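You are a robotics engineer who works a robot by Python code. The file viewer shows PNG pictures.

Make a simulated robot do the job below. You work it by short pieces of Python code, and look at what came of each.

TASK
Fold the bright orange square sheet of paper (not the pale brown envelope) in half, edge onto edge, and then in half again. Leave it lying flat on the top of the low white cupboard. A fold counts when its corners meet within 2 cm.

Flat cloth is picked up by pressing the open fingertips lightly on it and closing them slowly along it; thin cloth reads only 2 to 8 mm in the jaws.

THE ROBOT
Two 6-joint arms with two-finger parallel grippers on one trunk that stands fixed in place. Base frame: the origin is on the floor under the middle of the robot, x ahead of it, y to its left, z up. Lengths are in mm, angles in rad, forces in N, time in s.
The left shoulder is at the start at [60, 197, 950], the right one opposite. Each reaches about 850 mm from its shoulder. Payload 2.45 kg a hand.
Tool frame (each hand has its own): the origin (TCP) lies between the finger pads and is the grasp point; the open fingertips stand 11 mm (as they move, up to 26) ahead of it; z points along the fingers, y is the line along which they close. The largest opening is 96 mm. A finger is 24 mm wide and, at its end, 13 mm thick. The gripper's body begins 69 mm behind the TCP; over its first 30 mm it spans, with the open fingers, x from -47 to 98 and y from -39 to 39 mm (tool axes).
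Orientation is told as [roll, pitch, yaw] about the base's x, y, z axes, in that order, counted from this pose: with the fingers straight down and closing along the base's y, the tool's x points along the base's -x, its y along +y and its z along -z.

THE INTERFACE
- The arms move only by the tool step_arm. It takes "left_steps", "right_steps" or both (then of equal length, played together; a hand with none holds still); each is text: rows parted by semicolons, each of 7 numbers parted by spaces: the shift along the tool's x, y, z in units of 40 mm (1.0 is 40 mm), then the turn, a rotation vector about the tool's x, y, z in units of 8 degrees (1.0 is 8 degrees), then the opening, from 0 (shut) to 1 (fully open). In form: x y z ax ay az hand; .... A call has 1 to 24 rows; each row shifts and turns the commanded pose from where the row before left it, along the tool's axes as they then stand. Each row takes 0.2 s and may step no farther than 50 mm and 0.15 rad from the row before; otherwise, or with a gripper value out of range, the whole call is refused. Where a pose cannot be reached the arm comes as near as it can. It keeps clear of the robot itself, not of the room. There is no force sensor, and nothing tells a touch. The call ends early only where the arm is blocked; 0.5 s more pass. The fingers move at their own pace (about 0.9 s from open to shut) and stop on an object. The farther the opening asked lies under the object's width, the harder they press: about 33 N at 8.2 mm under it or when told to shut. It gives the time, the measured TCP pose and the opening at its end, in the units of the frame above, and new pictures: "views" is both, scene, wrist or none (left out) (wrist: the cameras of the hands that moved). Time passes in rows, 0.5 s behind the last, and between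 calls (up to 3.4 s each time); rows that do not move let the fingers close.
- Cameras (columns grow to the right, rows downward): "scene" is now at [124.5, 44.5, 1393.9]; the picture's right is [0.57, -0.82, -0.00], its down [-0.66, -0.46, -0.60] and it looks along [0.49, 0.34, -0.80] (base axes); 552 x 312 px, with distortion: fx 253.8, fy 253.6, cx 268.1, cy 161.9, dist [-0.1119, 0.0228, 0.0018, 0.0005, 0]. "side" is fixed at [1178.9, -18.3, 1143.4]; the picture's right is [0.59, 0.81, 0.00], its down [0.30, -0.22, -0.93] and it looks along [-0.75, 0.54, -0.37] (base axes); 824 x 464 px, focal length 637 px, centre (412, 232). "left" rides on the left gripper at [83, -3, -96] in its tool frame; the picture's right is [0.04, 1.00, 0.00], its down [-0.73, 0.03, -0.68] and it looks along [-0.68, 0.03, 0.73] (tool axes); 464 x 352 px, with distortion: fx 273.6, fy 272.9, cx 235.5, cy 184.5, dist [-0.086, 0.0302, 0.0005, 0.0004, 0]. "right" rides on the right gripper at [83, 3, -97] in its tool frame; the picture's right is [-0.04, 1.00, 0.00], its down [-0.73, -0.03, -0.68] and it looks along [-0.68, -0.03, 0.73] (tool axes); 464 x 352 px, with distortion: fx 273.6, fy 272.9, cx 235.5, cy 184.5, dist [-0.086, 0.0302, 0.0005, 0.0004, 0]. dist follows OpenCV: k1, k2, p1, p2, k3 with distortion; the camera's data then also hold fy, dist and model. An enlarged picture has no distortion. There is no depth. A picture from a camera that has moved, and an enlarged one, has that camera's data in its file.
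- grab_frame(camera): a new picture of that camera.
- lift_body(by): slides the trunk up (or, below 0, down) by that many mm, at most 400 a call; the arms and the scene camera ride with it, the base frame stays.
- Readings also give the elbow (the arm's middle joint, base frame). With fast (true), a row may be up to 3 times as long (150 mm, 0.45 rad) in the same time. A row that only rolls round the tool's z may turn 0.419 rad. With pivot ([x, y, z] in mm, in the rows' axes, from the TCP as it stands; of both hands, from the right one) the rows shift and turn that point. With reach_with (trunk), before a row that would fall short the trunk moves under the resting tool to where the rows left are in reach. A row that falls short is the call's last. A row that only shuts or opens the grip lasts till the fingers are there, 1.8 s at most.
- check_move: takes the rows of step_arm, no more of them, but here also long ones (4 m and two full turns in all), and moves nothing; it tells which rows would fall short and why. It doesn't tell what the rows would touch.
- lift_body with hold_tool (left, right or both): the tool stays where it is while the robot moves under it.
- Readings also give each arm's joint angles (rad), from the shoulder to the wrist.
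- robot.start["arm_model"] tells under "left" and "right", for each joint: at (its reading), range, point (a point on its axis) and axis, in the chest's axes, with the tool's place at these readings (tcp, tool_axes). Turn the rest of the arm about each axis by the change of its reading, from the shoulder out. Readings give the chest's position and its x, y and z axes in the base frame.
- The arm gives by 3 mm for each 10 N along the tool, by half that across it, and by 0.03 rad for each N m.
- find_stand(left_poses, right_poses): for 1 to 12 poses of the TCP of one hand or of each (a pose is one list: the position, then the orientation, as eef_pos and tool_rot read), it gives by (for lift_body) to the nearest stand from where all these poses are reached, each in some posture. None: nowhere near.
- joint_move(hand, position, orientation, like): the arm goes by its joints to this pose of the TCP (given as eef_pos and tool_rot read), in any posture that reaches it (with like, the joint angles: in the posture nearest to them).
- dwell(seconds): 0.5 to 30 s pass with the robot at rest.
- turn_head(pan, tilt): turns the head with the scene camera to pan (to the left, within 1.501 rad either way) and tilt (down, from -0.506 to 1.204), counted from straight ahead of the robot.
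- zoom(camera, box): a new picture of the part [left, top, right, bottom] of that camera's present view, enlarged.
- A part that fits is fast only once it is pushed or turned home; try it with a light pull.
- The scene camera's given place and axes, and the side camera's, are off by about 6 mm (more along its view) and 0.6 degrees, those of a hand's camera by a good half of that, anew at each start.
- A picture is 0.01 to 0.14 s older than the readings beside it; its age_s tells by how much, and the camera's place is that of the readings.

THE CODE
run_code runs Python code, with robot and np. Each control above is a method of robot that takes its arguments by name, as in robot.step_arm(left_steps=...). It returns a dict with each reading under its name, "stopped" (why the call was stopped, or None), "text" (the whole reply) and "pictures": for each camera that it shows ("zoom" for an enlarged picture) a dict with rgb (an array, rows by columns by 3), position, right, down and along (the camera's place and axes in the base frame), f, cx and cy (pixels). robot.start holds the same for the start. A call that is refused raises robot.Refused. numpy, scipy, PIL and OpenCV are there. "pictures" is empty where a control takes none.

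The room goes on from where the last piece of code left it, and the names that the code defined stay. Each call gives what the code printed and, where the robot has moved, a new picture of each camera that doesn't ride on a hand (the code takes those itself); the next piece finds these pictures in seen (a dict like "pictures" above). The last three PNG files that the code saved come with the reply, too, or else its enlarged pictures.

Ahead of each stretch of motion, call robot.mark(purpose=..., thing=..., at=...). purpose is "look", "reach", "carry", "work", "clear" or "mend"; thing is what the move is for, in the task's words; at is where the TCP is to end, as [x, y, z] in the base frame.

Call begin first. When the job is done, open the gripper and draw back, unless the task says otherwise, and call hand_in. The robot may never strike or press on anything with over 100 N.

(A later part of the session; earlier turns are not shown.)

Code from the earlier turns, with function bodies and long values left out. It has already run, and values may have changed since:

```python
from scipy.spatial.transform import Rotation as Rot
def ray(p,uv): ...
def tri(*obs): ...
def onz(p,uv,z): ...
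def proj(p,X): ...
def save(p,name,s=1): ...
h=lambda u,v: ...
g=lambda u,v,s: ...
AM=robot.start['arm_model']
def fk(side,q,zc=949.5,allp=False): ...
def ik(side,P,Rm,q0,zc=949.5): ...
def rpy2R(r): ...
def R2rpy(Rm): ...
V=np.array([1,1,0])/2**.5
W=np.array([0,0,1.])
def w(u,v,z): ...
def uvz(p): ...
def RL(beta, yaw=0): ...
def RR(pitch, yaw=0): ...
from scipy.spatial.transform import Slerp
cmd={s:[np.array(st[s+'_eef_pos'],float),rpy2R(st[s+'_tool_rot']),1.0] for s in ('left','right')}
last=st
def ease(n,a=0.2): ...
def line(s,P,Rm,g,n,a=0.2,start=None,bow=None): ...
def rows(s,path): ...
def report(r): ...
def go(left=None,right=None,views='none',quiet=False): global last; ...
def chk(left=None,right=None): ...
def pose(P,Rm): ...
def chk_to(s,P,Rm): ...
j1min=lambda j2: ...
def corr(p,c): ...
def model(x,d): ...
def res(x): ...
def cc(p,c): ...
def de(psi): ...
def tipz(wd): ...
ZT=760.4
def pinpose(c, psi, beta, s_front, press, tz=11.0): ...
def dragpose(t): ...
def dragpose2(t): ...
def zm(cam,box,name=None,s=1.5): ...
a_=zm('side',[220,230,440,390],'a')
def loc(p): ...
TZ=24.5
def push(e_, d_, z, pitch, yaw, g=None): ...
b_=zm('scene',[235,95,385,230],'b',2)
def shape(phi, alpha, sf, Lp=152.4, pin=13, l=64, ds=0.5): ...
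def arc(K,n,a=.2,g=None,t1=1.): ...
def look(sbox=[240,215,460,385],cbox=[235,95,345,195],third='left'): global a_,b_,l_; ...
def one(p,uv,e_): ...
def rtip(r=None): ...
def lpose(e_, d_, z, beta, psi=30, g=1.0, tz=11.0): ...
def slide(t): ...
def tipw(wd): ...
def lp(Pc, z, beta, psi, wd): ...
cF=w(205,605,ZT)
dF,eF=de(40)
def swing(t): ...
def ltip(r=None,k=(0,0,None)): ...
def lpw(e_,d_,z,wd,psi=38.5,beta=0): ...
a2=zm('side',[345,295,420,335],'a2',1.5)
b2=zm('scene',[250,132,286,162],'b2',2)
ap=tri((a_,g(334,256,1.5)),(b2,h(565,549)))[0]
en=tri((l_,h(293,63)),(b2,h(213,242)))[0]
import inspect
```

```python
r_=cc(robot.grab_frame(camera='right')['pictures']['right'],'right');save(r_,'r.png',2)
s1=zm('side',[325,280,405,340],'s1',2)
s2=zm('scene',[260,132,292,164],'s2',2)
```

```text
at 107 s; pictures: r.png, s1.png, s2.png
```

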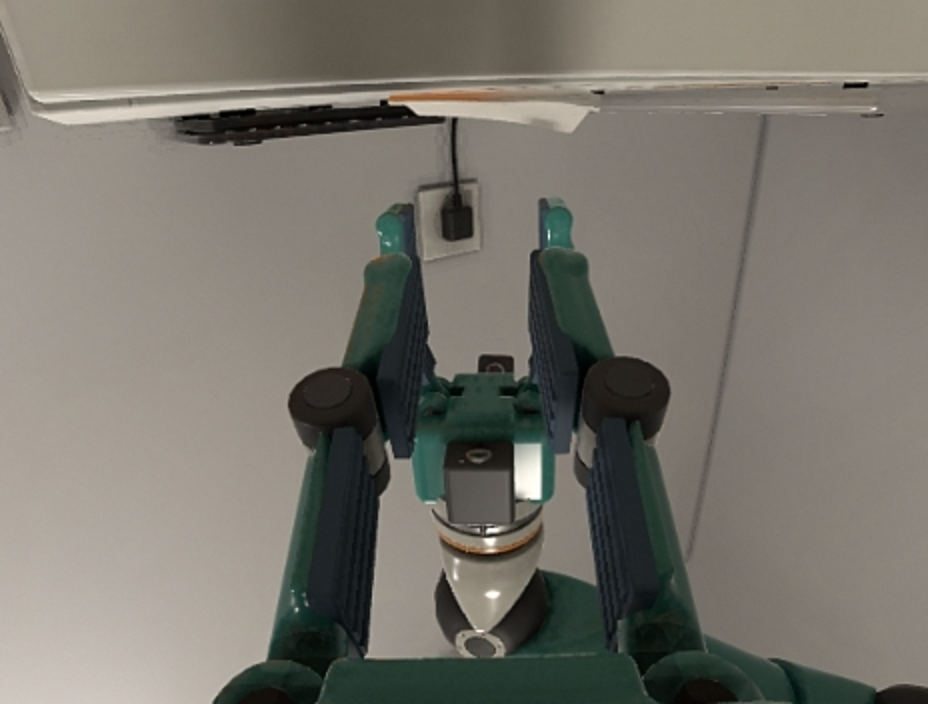

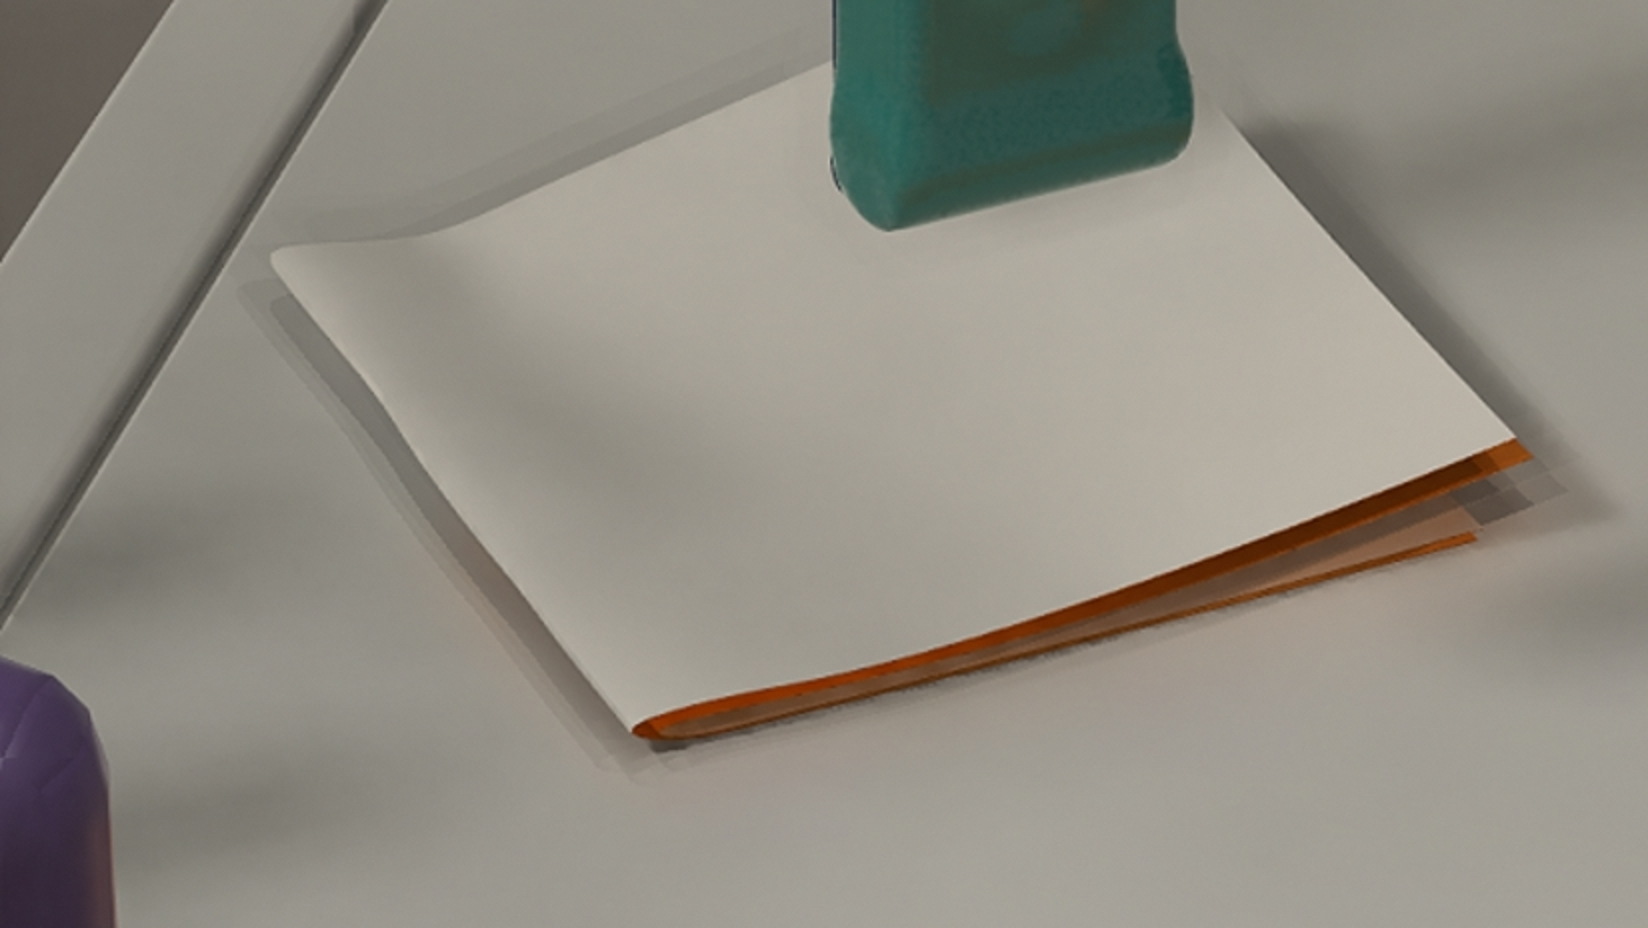

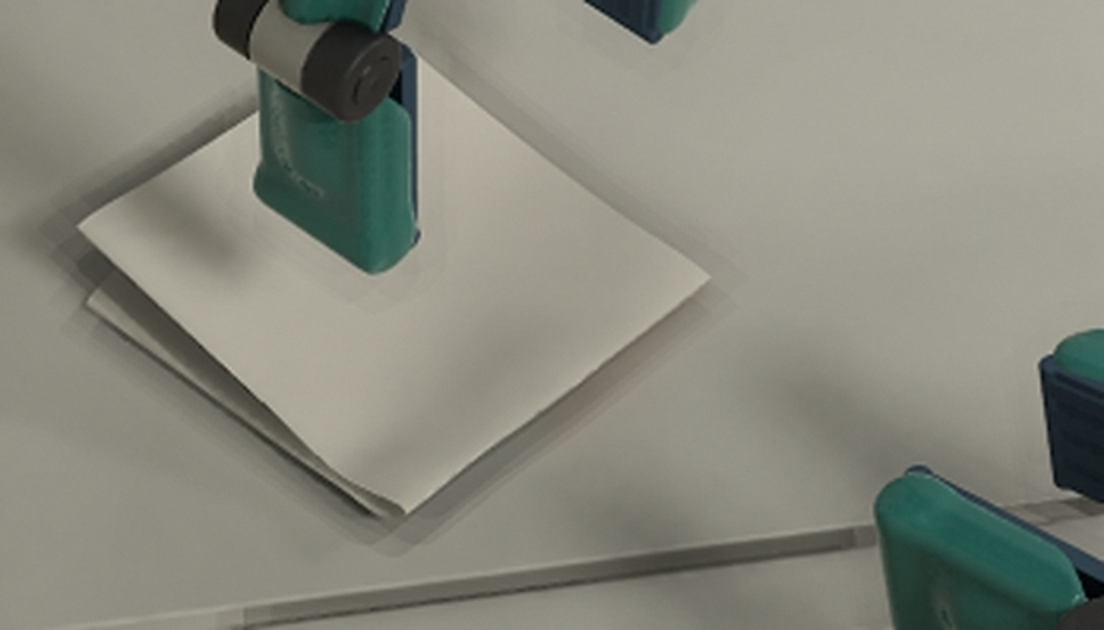

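```python
def Lw(u,v,z,yaw,wd=50):
    Rm=RL(0,yaw);tz=11+tipw(wd)-tipw(95.9)
    return [w(u,v,ZT+z)-Rm[:,2]*tz,Rm,wd/96]
def Rw(u,v,z,pitch,yaw,wd=26):
    # lower (virtual sharp) corner of the right fingertips at (u,v,z above the top)
    Rm=RR(pitch,yaw)
    return [w(u,v,ZT+z)-Rm@[12,0,TZ],Rm,wd/96]
print(uvz(cF-1*eF+84*dF), TZ, uvz(Lw(256,612.8,-1.5,1)[0]), uvz(Rw(250,570,-12,9,0)[0]))
```

```text
[150.24 668.7  760.4 ] 24.5 [256.   612.8  784.97] [250.   547.68 764.08]
at 107 s; pictures: none, as the robot has not moved
```

```python
print([k for k in last.keys()])
qL=np.array(last['left_joint angles']);qR=np.array(last['right_joint angles'])
for nm,pz in [('L0',Lw(150.2,668.7,-1.5,38)),('L1',Lw(256,612.8,-1.5,0.5)),('L2',Lw(245,670,-1.5,0.5))]:
    q,e=ik('left',pz[0],pz[1],qL);print(nm,q.round(2),round(e,2))
for nm,pz in [('hov',Rw(250,570,16,9,0)),('dn',Rw(250,571,-13,9,0)),('dn5',Rw(250,571,-13,5,0)),('dn 246',Rw(246,571,-13,9,0)),('dn12',Rw(250,571,-13,12,0))]:
    q,e=ik('right',pz[0],pz[1],qR);print(nm,q.round(2),round(e,2),round(q[0]-j1min(q[1]),3))
print(chk_to('right',*Rw(250,571,-13,9,0)[:2]))
print(chk_to('left',*Lw(256,612.8,-1.5,0.5)[:2]))
print(AM['right']['range'])
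```

```text
['stopped', 'text', 'time', 'left_eef_pos', 'left_tool_rot', 'left_gripper_width', 'left_joint angles', 'left_elbow', 'right_eef_pos', 'right_tool_rot', 'right_gripper_width', 'right_joint angles', 'right_elbow', "left joints allow a turn about the tool's z of", 'trunk travel left (down, up)', 'chest position', 'chest axes', 'head pan, tilt', 'pictures']
L0 [ 0.26  0.81  0.    1.22 -0.39  1.05 -1.77] 0.0
L1 [ 0.06  0.92  0.    1.14 -0.4   1.09 -2.22] 0.0
L2 [ 0.13  1.06  0.    0.8  -0.37  1.26 -2.37] 0.0
hov [-0.51  1.24  0.    1.77 -0.22 -1.05 -0.24] 0.0 0.021
dn [-0.49  1.32  0.    1.72 -0.23 -1.08 -0.24] 0.0 0.013
dn5 [-0.47  1.36  0.    1.71 -0.27 -1.17 -0.24] 0.0 0.016
dn 246 [-0.5   1.32  0.    1.73 -0.22 -1.08 -0.24] 0.0 0.003
dn12 [-0.5   1.29  0.    1.73 -0.21 -1.   -0.24] 0.0 0.012
every row is in reach
every row is in reach
[[-2.25147, 2.25147], [-1.46608, 2.05949], [0.0, 0.0], [0.03491, 2.56563], [-2.86234, 2.86234], [-2.00713, 2.00713], [-3.00197, 3.00197]]
at 107 s; pictures: scene, side
```

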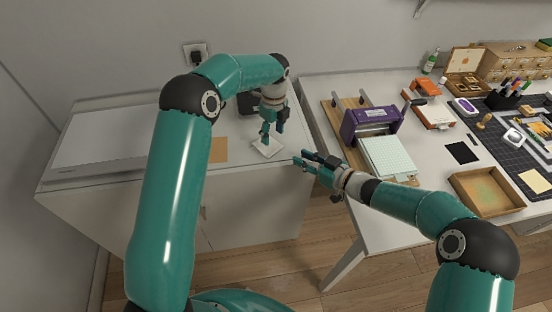

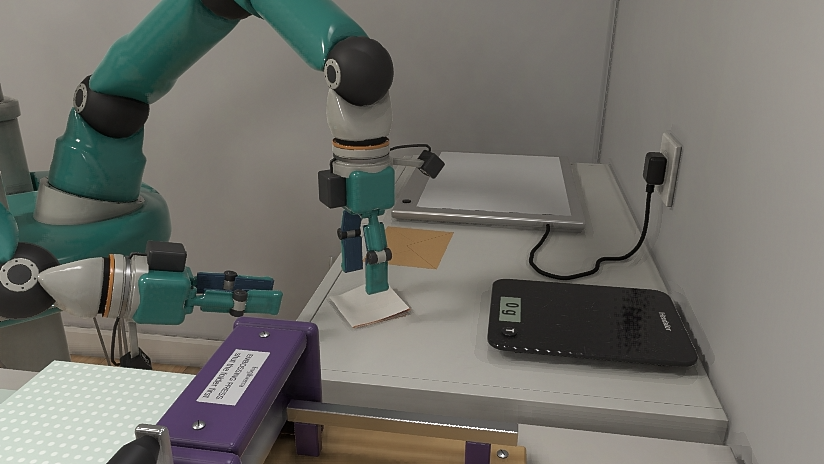

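```python
p0=Lw(150.2,668.7,-1.5,37.5)
robot.mark(purpose='mend',thing='folded orange sheet: smooth out the kink that holds one corner up',at=[float(x) for x in p0[0]])
P0,Ra,g0=cmd['left']
Ls=[]
for t in ease(6,.3):
    th=min(1,t/0.6);th=th*th*(3-2*th)
    P=P0+(p0[0]-P0)*np.array([th,th,t])
    Ls.append([P,Slerp([0,1],Rot.from_matrix([Ra,p0[1]]))(th).as_matrix(),p0[2]])
Ls.append(list(p0))
def drag(t): return Lw(150.2+(255-150.2)*t,668.7+(613.5-668.7)*t,-1.5,37.5*(1-t))
Ls+=[drag(0.2*t) for t in ease(4,.4)]
go(left=Ls)
look()
```

```text
left uvz [170.91 657.4  785.  ] meas-cmd [-0.25 -0.26  0.03] rot err [ 0.07  0.11 -0.14] w 49.9 q [0.216, 0.812, 0.0, 1.236, -0.401, 1.051, -1.857]
right uvz [247.2  548.43 815.9 ] meas-cmd [-2.16 -0.51  2.75] rot err [-0.    0.15  0.14] w 26.0 q [-0.337, 1.18, 0.0, 1.45, -1.457, -0.777, 0.572]
t 109.5 stopped None chest [-1.0, -0.8, 949.5]
at 110 s; pictures: scene, side, a.png, b.png, l.png
```

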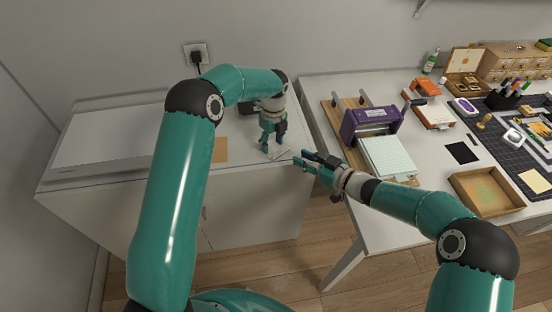

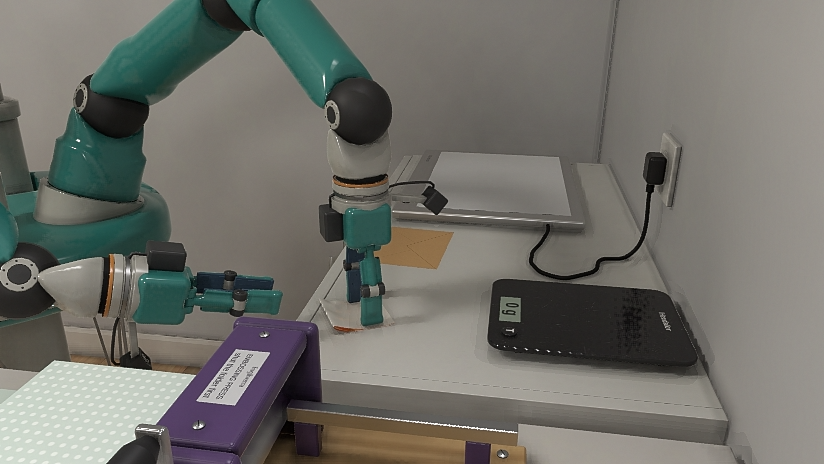

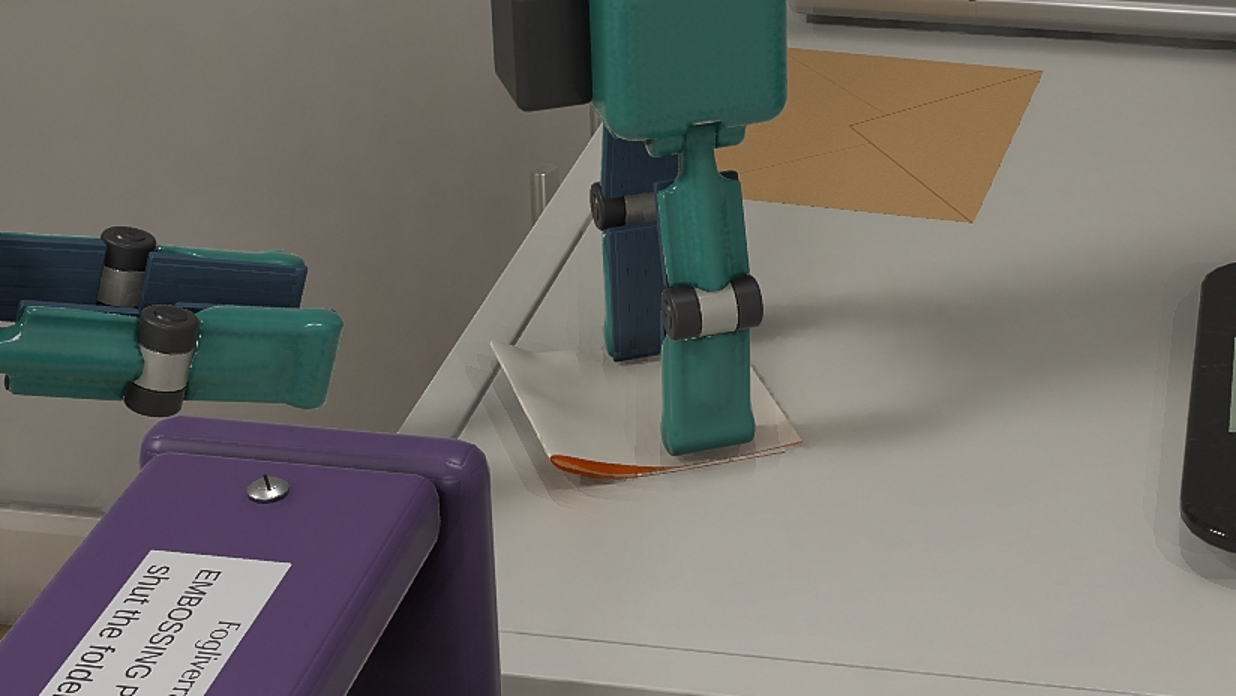

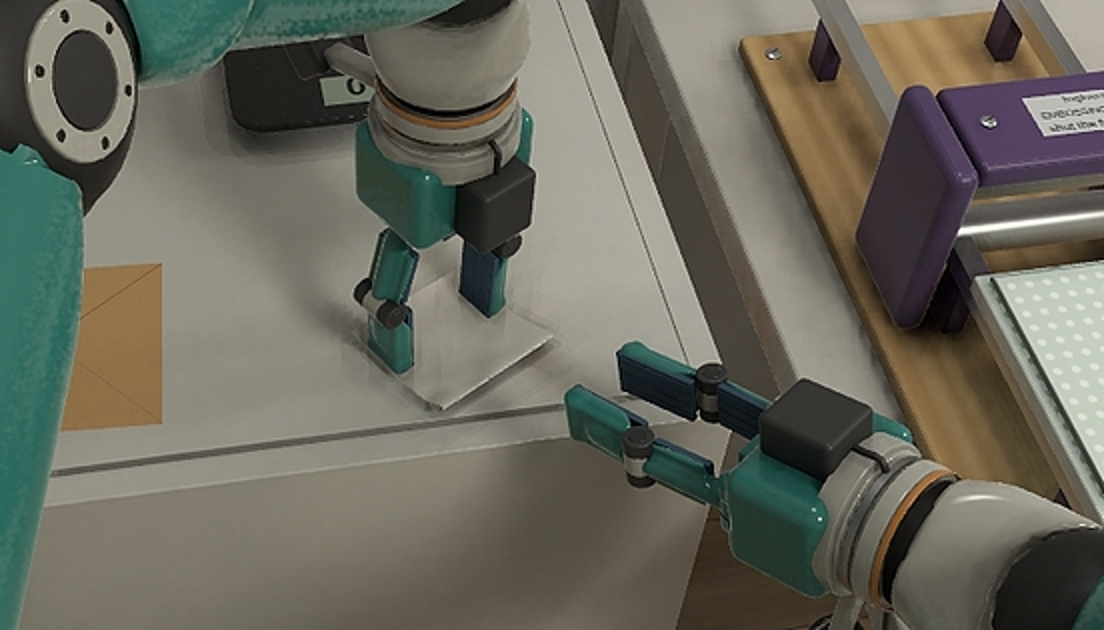

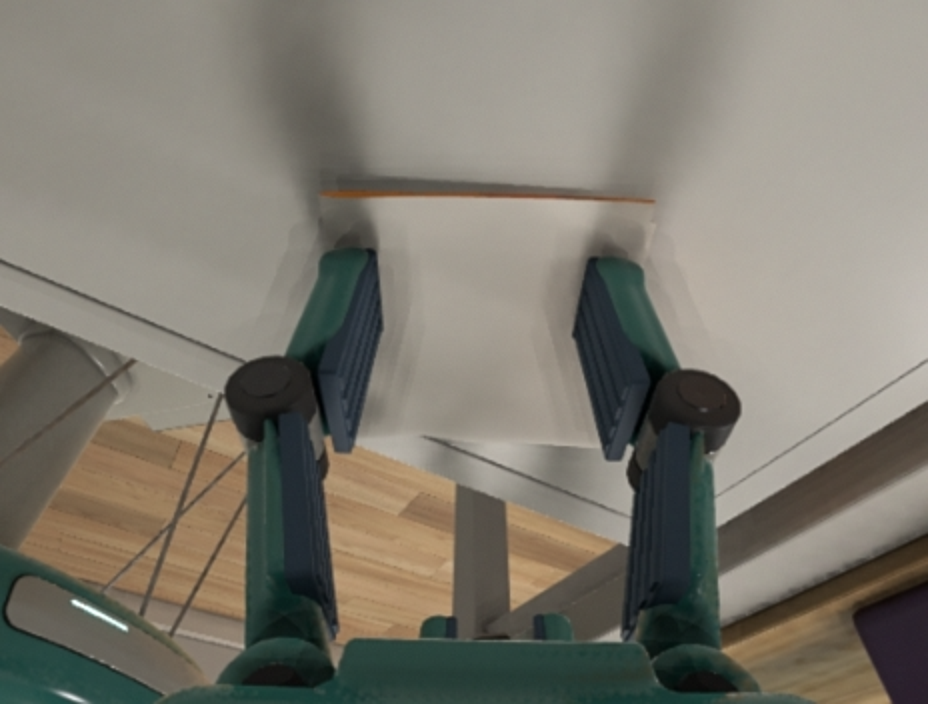

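```python
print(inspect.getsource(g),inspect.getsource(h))
s1=zm('side',[312,280,402,345],'s1',2)
s2=zm('scene',[262,138,296,166],'s2',2)
def lfr(X):
    P=np.array(last['left_eef_pos']);Rm=rpy2R(last['left_tool_rot']);q=Rm.T@(X-P);return np.array([q[1],q[0],X[2]-ZT]).round(1)
for nm,ua,ub in [('apexL',(491,341),(438,408)),('apexR',(551,459),(553,339))]:
    X,e=tri((a_,g(*ua)),(b_,h(*ub)));print(nm,uvz(X),lfr(X),e)
```

```text
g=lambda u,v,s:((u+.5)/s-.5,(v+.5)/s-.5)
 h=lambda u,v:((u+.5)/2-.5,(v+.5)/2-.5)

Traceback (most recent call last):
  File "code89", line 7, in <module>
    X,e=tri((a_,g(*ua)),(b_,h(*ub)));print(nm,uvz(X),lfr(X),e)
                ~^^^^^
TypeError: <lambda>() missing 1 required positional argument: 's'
at 110 s; pictures: s1.png, s2.png
```

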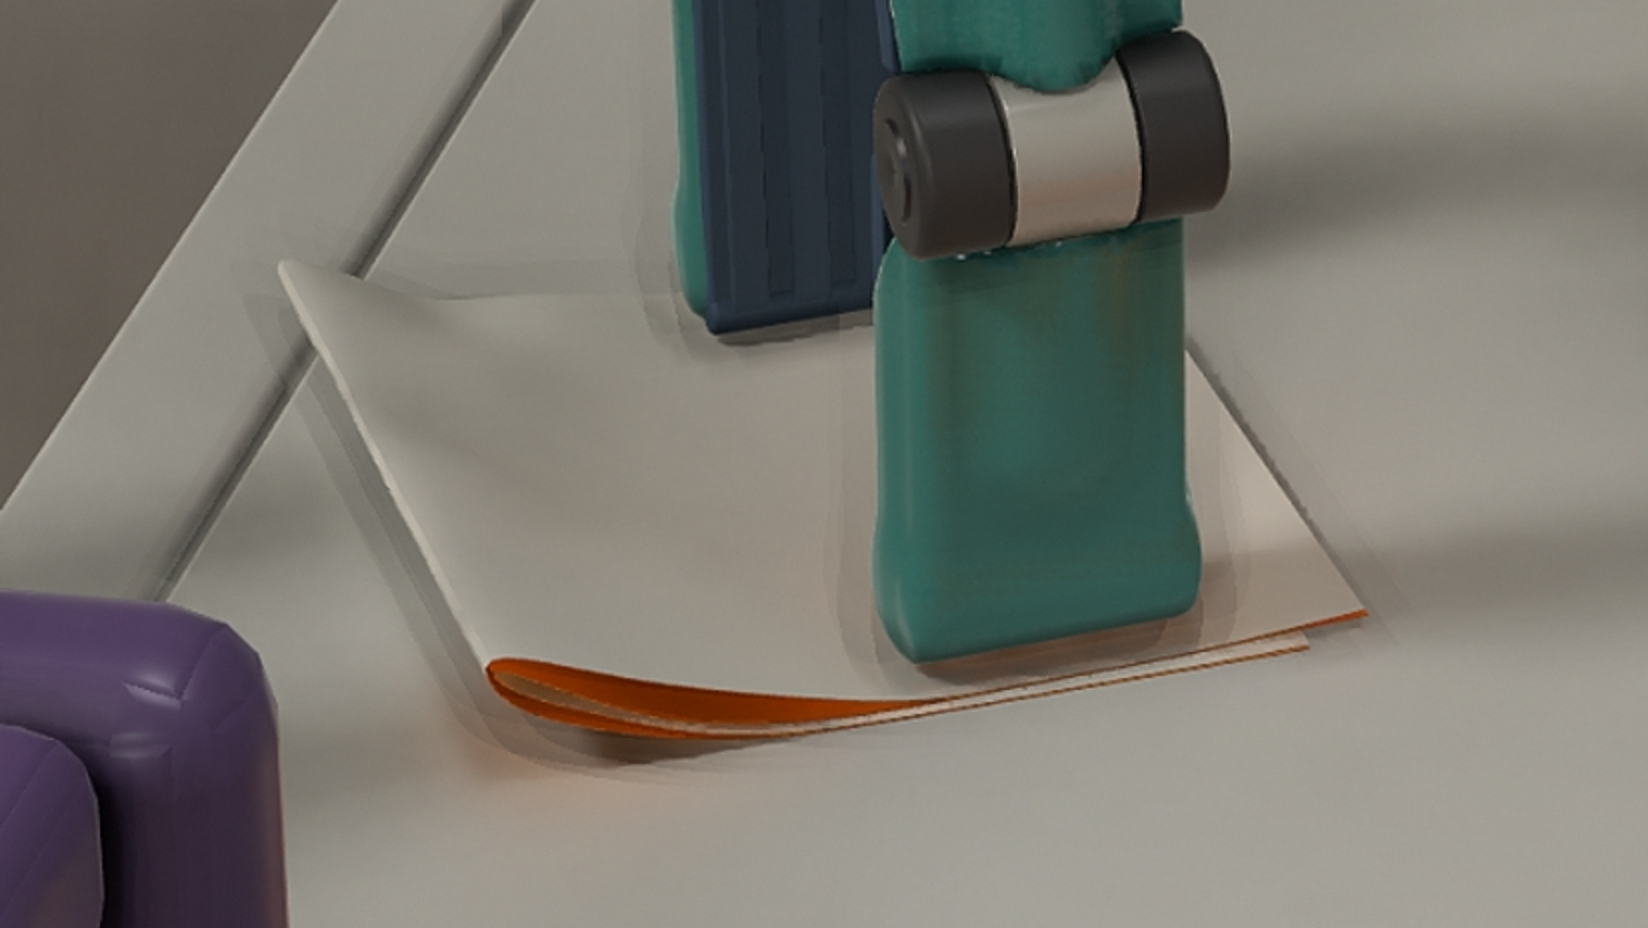

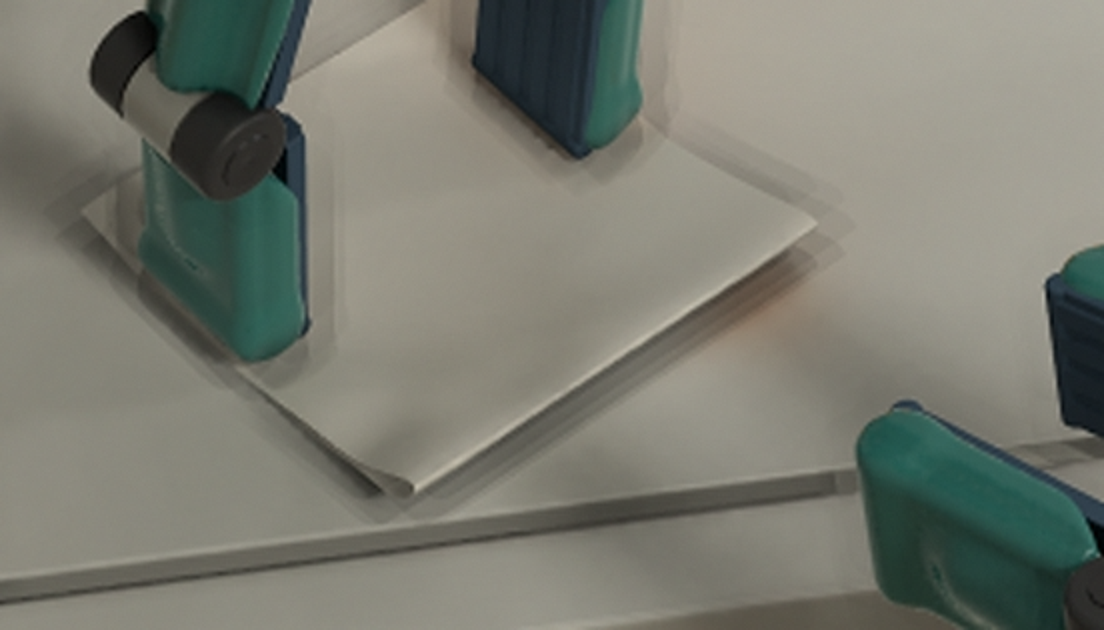

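```python
for nm,ua,ub in [('apexL',(280,265),(413,490)),('apexR',(487,668),(817,224))]:
    X,e=tri((s1,h(*ua)),(s2,h(*ub)));print(nm,uvz(X),lfr(X),e)
X,e=tri((s1,h(425,298)),(s2,h(358,465)));print('kink',uvz(X),lfr(X),e)
for nm,ua,z in [('bottom R',(1308,648),1),('2nd R',(1302,632),1.8),('top R',(1366,613),3.2)]:
    X=onz(s1,h(*ua),ZT+z);print(nm,lfr(X))
for nm,ul,z in [('top L',(321,193),3.2),('top R',(655,201),3.2)]:
    X=onz(l_,h(*ul),ZT+z);print(nm,lfr(X))
X=onz(s2,h(83,211),ZT+3);print('end L scene',lfr(X))
```

```text
apexL [161.99 595.12 770.75] [-38.7 -49.6  10.4] [0.3, 0.3]
apexR [227.89 632.27 771.67] [ 36.9 -50.2  11.3] [0.3, 0.3]
kink [155.93 605.77 764.96] [-38.7 -37.4   4.6] [0.9, 0.9]
bottom R [39.4 18.7  1. ]
2nd R [38.  18.6  1.8]
top R [39.2 23.8  3.2]
top L [-37.3  23.8   3.2]
top R [37.6 25.   3.2]
end L scene [-38.7  23.9   3. ]
at 110 s; pictures: none, as the robot has not moved
```

```python
pe=Lw(255,614.5,-1.5,0.3)
robot.mark(purpose='mend',thing='folded orange sheet: slide its kink over the front edge',at=[float(x) for x in pe[0]])
n=11
Ls=line('left',pe[0],pe[1],pe[2],n,.3)
# right: turn about its fingertips
P0,Ra,g0=cmd['right'];c0=uvz(P0+Ra@[12,0,TZ]);print(c0)
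Rs=[Rw(c0[0]+(249-c0[0])*t,c0[1]+(569-c0[1])*t,(c0[2]-ZT)+(21-(c0[2]-ZT))*t,16+(9-16)*t,35*(1-t)) for t in ease(n,.3)]
q=qR
for pz in Rs:
    q,e=ik('right',pz[0],pz[1],q);print(round(q[0]-j1min(q[1]),3),end=' ')
chk(left=Ls,right=Rs)
go(left=Ls,right=Rs)
look(sbox=[250,260,400,400],cbox=[280,135,330,180])
r_=cc(robot.grab_frame(camera='right')['pictures']['right'],'right');save(r_,'r.png',2)
```

```text
[237.75 565.52 794.86]
0.218 0.216 0.209 0.195 0.175 0.149 0.117 0.08 0.048 0.028 0.021 every row is in reach
left uvz [255.69 613.77 785.5 ] meas-cmd [ 0.69 -0.73  0.53] rot err [0.06 0.   0.05] w 49.9 q [0.058, 0.911, 0.0, 1.148, -0.396, 1.096, -2.222]
right uvz [247.49 545.6  798.7 ] meas-cmd [-1.51 -1.08  1.62] rot err [-0.27 -0.16 -0.13] w 26.0 q [-0.522, 1.21, 0.0, 1.799, -0.199, -1.038, -0.241]
t 112.1 stopped None chest [-1.0, -0.6, 949.5]
at 112 s; pictures: scene, side, b.png, l.png, r.png
```

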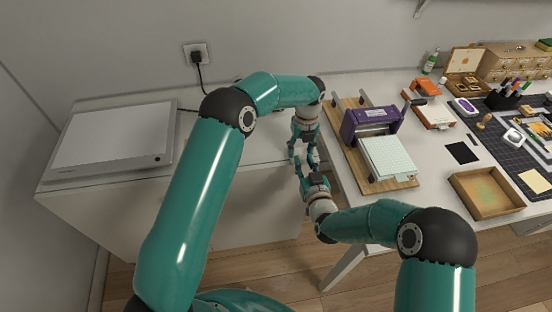

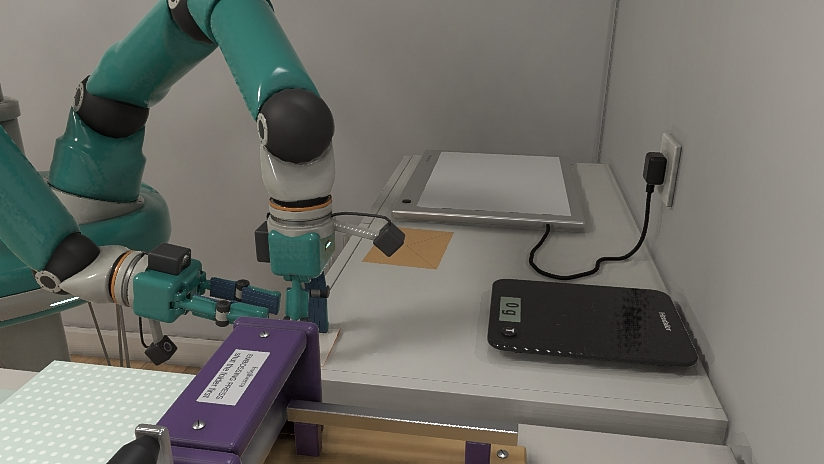

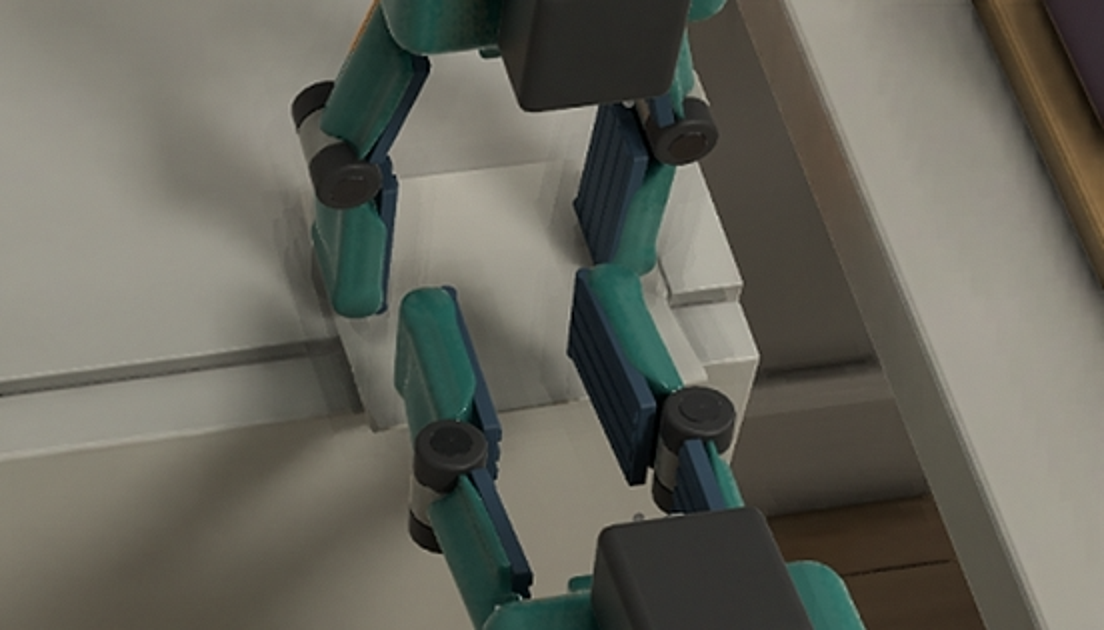

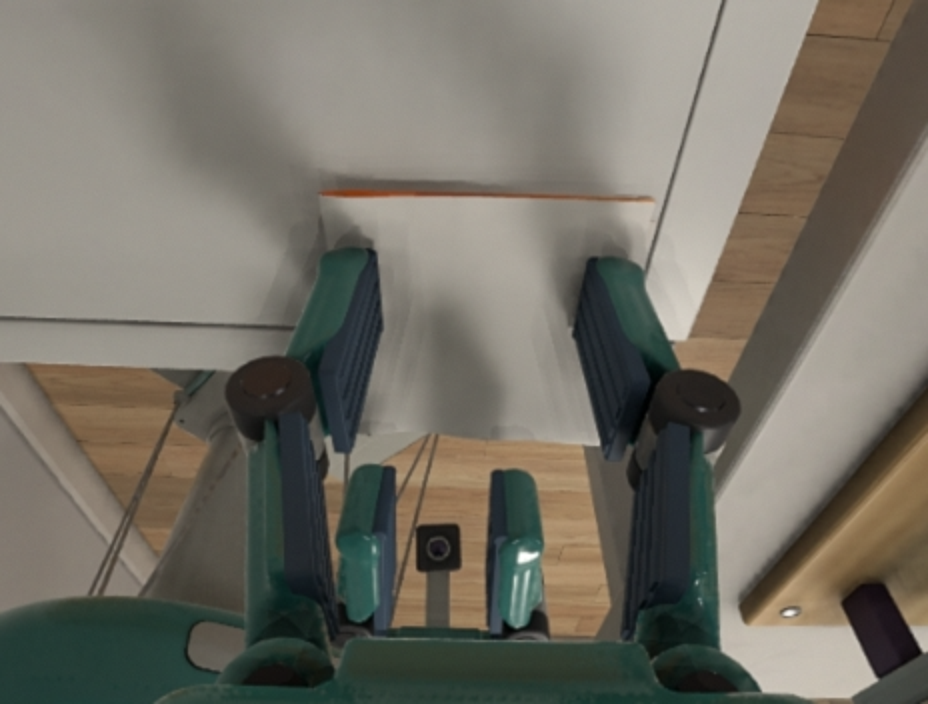

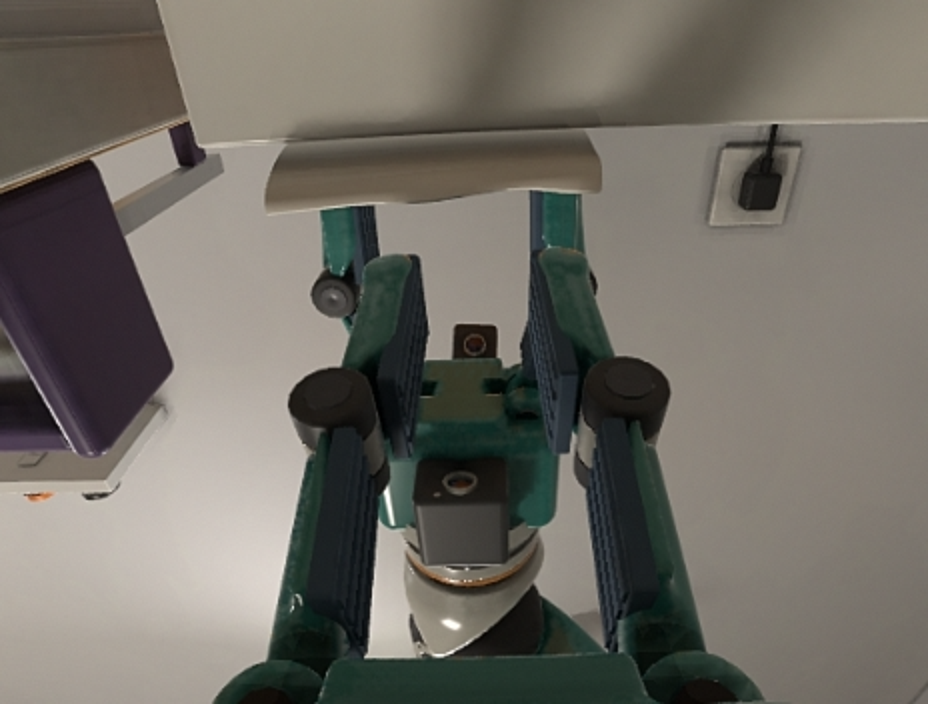

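```python
Z=lambda X:(uvz(X)-[0,0,ZT]).round(1)
X,e=tri((r_,h(198,146)),(b_,h(758,357)));print('door corner',Z(X),e)
X,e=tri((r_,h(601,190)),(b_,h(375,432)));print('apexL',Z(X),e)
for uv in [(20,362),(130,365),(240,368)]: print('door edge, left cam',Z(onz(l_,h(*uv),ZT-1.5)))
for uv in [(10,461),(200,432),(330,413),(730,362)]: print('door edge, scene',Z(onz(b_,h(*uv),ZT-1.5)))
def onv(p,uv,v):
    o,d=ray(p,uv);t=(v-o@V)/(d@V);return o+t*d
for uv in [(250,143),(450,131),(650,125)]: print('door edge, right cam',Z(onv(r_,h(*uv),578.3)))
X,e=tri((r_,h(563,249)),(l_,h(374,466)));print('Rfinger L lower tip',Z(X),e)
X,e=tri((r_,h(392,254)),(l_,h(511,471)));print('Rfinger R lower tip',Z(X),e)
P=np.array(last['right_eef_pos']);Rm=rpy2R(last['right_tool_rot'])
for y in (-18,18): print('model',Z(P+Rm@[12,y,TZ]),Z(P+Rm@[-12,y,TZ]))
X,e=tri((r_,h(455,198)),(l_,h(450,434)));print('nose mid',Z(X),e)
s1=zm('side',[255,275,335,335],'s1',1.5)
s3=zm('right',[120,50,320,150],'s3',2.5)
```

```text
door corner [312.3 576.2  -2.3] [1.0, 1.0]
apexL [219.1 563.3   8.7] [1.7, 1.7]
door edge, left cam [113.1 578.4  -1.5]
door edge, left cam [149.1 578.9  -1.5]
door edge, left cam [184.  579.3  -1.5]
door edge, scene [137.8 575.6  -1.5]
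door edge, scene [181.1 576.4  -1.5]
door edge, scene [211.1 576.7  -1.5]
door edge, scene [304.3 575.7  -1.5]
door edge, right cam [301.6 578.3  -1.7]
door edge, right cam [253.8 578.3  -1.8]
door edge, right cam [207.  578.3  -1.6]
Rfinger L lower tip [227.7 567.6  24.4] [0.1, 0.1]
Rfinger R lower tip [267.5 562.8  21.6] [0.7, 0.7]
model [265.6 567.8  22.6] [265.5 571.7  46.2]
model [229.6 567.9  22.5] [229.5 571.8  46.1]
nose mid [250.8 566.2  10.6] [2.1, 2.1]
at 112 s; pictures: s1.png, s3.png
```

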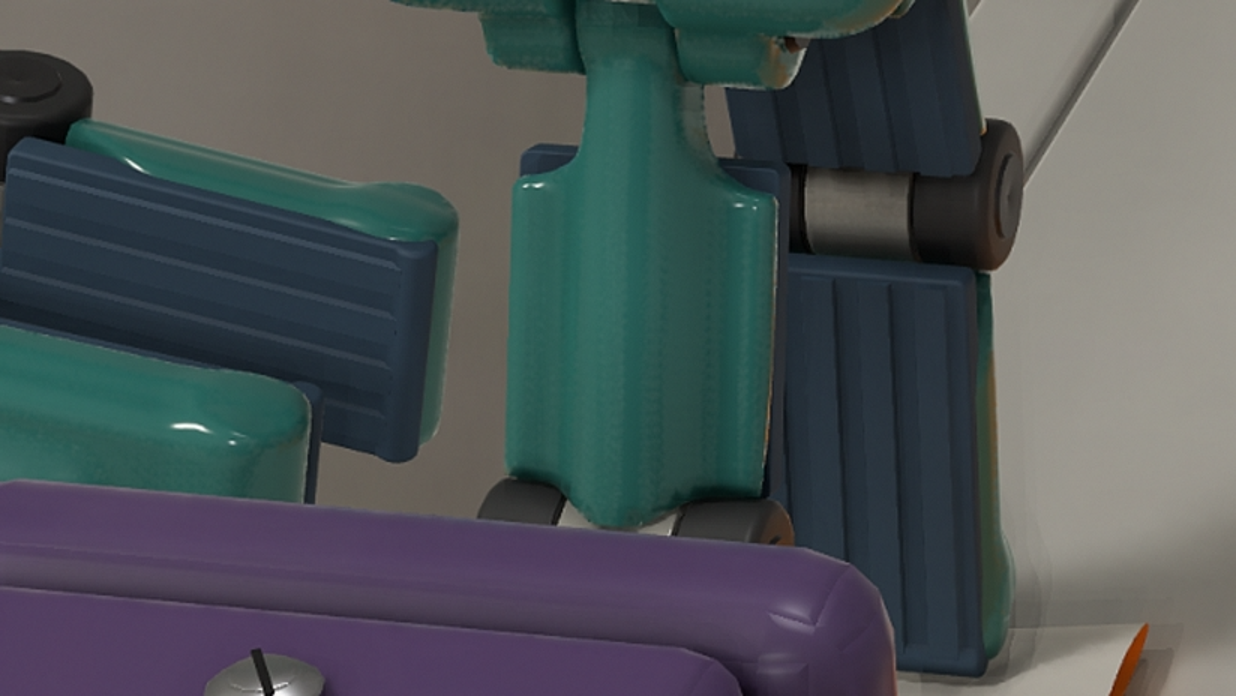

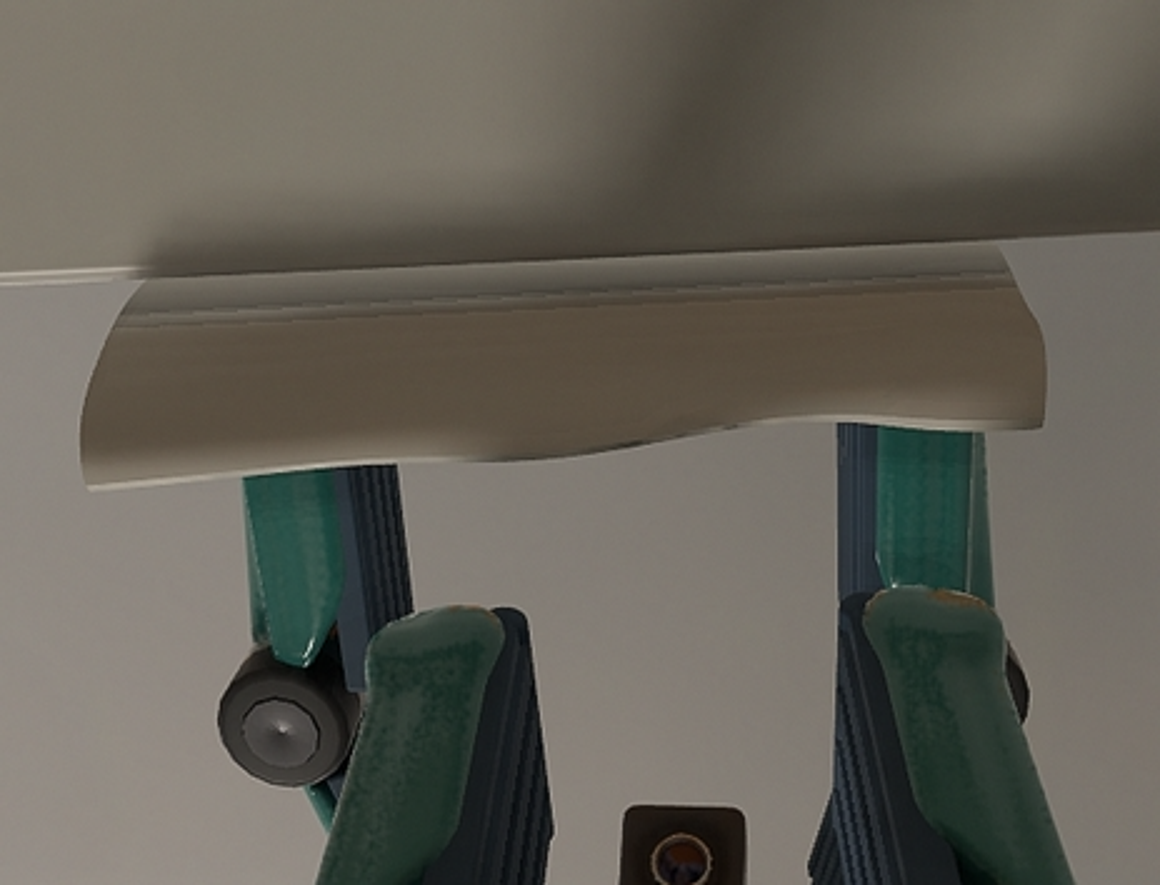

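```python
pe=Rw(248,571,-12,9,0)
robot.mark(purpose='mend',thing='folded orange sheet: bend the kink back over the edge',at=[float(x) for x in pe[0]])
Rs=[Rw(249-min(1,t*3),569+2*min(1,t*3),21-33*t,9,0) for t in ease(7,.3)]
go(right=Rs)
def show3():
    global r_,s3,b_,l_
    b_=zm('scene',[280,140,325,180],'b',2)
    l_=cc(robot.grab_frame(camera='left')['pictures']['left'],'left');save(l_,'l.png',2)
    s3=zm('right',[120,60,320,190],'s3',2.5)
    P=np.array(last['right_eef_pos']);Rm=rpy2R(last['right_tool_rot'])
    for y in (-18,18): print('model',Z(P+Rm@[12,y,TZ]))
show3()
```

```text
left uvz [255.41 613.77 785.6 ] meas-cmd [ 0.41 -0.73  0.63] rot err [0.06 0.   0.11] w 49.9 q [0.058, 0.909, 0.0, 1.148, -0.394, 1.096, -2.22]
right uvz [246.78 550.27 767.3 ] meas-cmd [-1.22  1.59  3.22] rot err [-0.38 -0.16 -0.07] w 26.0 q [-0.501, 1.3, 0.0, 1.738, -0.222, -1.07, -0.244]
t 113.7 stopped None chest [-1.0, -0.8, 949.5]
model [264.9 572.5  -8.9]
model [228.9 572.5  -9. ]
at 114 s; pictures: scene, side, b.png, l.png, s3.png
```

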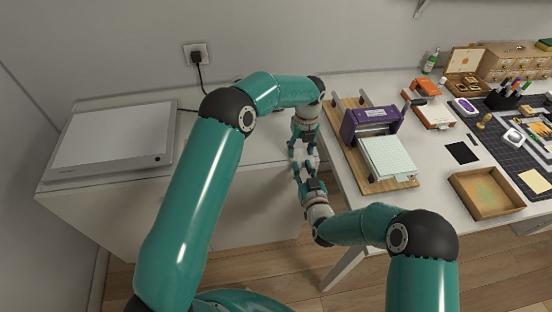

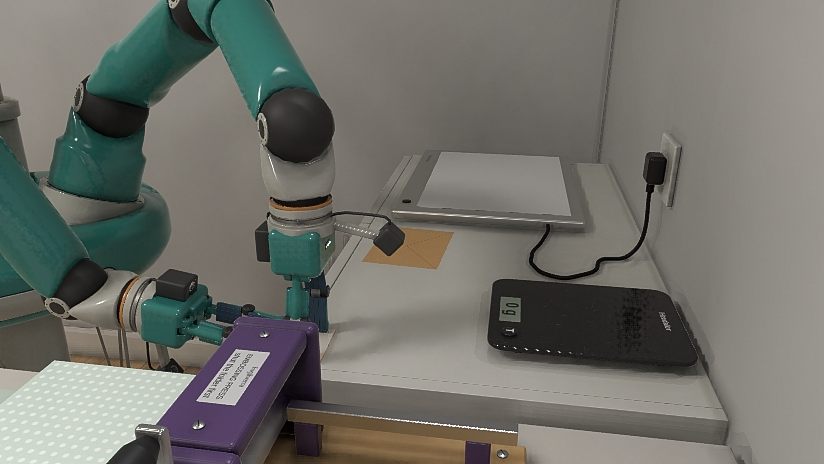

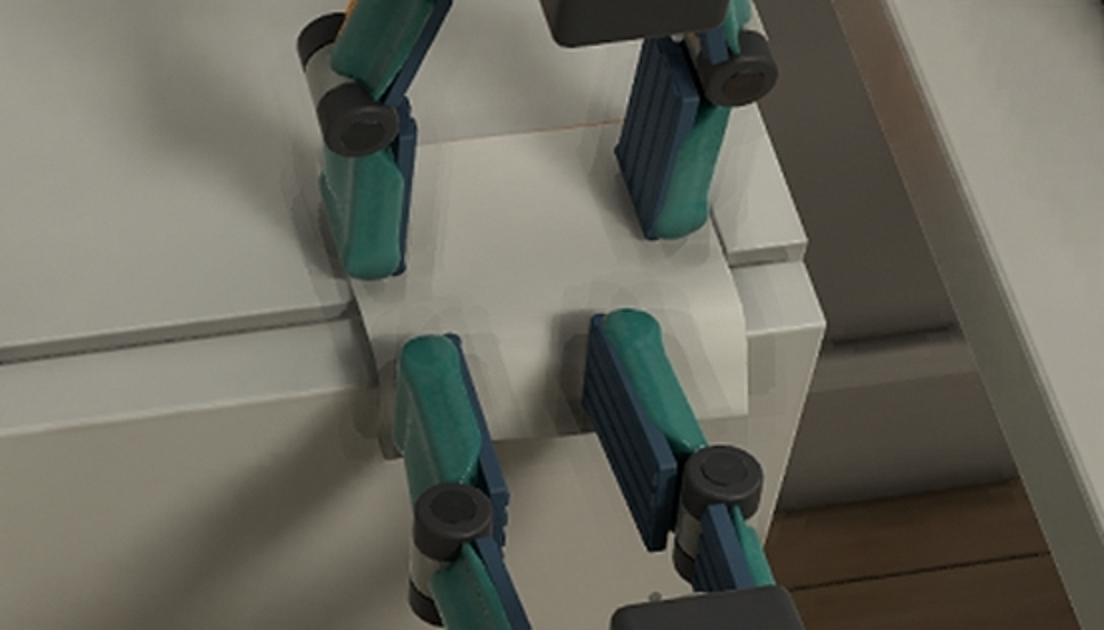

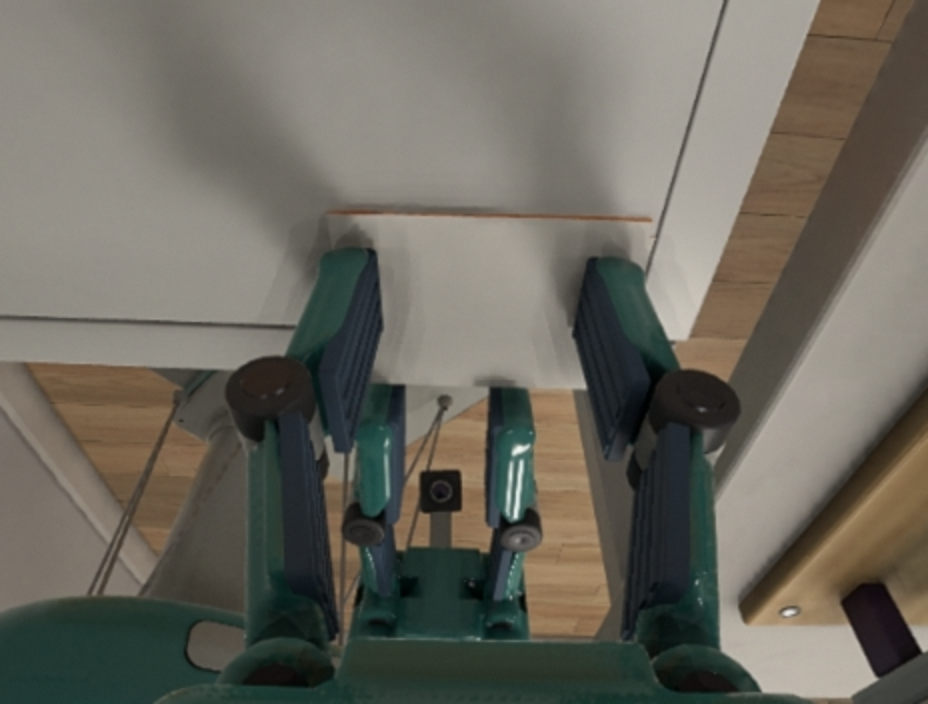

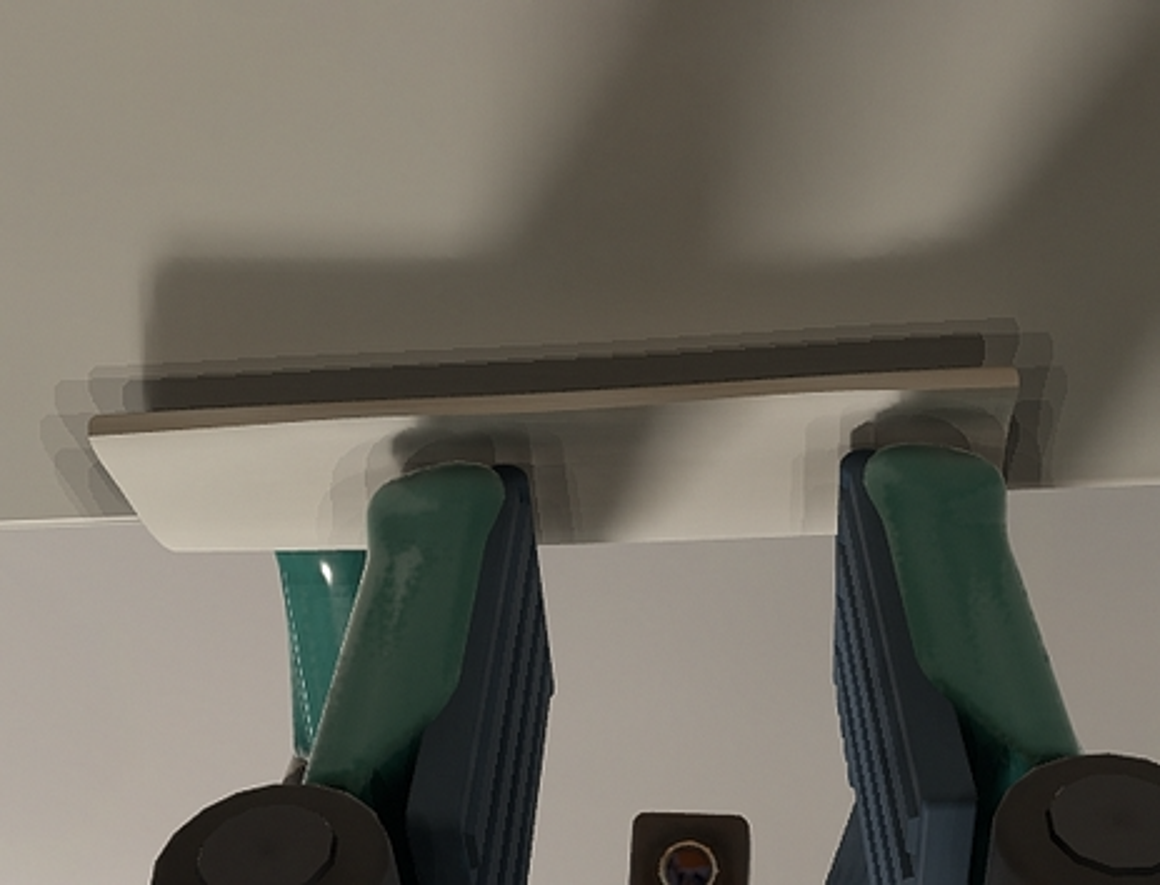

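```python
k=lambda u,v:g(u,v,2.5)
X,e=tri((s3,k(1017,380)),(b_,h(385,458)));print('apexL',Z(X),e)
X,e=tri((s3,k(90,428)),(b_,h(747,414)));print('apexR',Z(X),e)
for nm,ul,z in [('top L',(328,213),2.5),('top R',(651,220),2.5),('bot R',(655,237),1)]:
    X=onz(l_,h(*ul),ZT+z);print(nm,lfr(X))
s1=zm('side',[310,315,350,375],'s1',1.5)
s2=zm('left',[150,85,340,135],'s2',3)
s4=zm('scene',[288,156,304,172],'s4',2)
```

```text
apexL [220.  568.6 -16.2] [0.7, 0.7]
apexR [294.9 566.4 -15.9] [0.5, 0.5]
top L [-36.8  19.8   2.5]
top R [38.6 21.2  2.5]
bot R [41.2 16.   1. ]
at 114 s; pictures: s1.png, s2.png, s4.png
```

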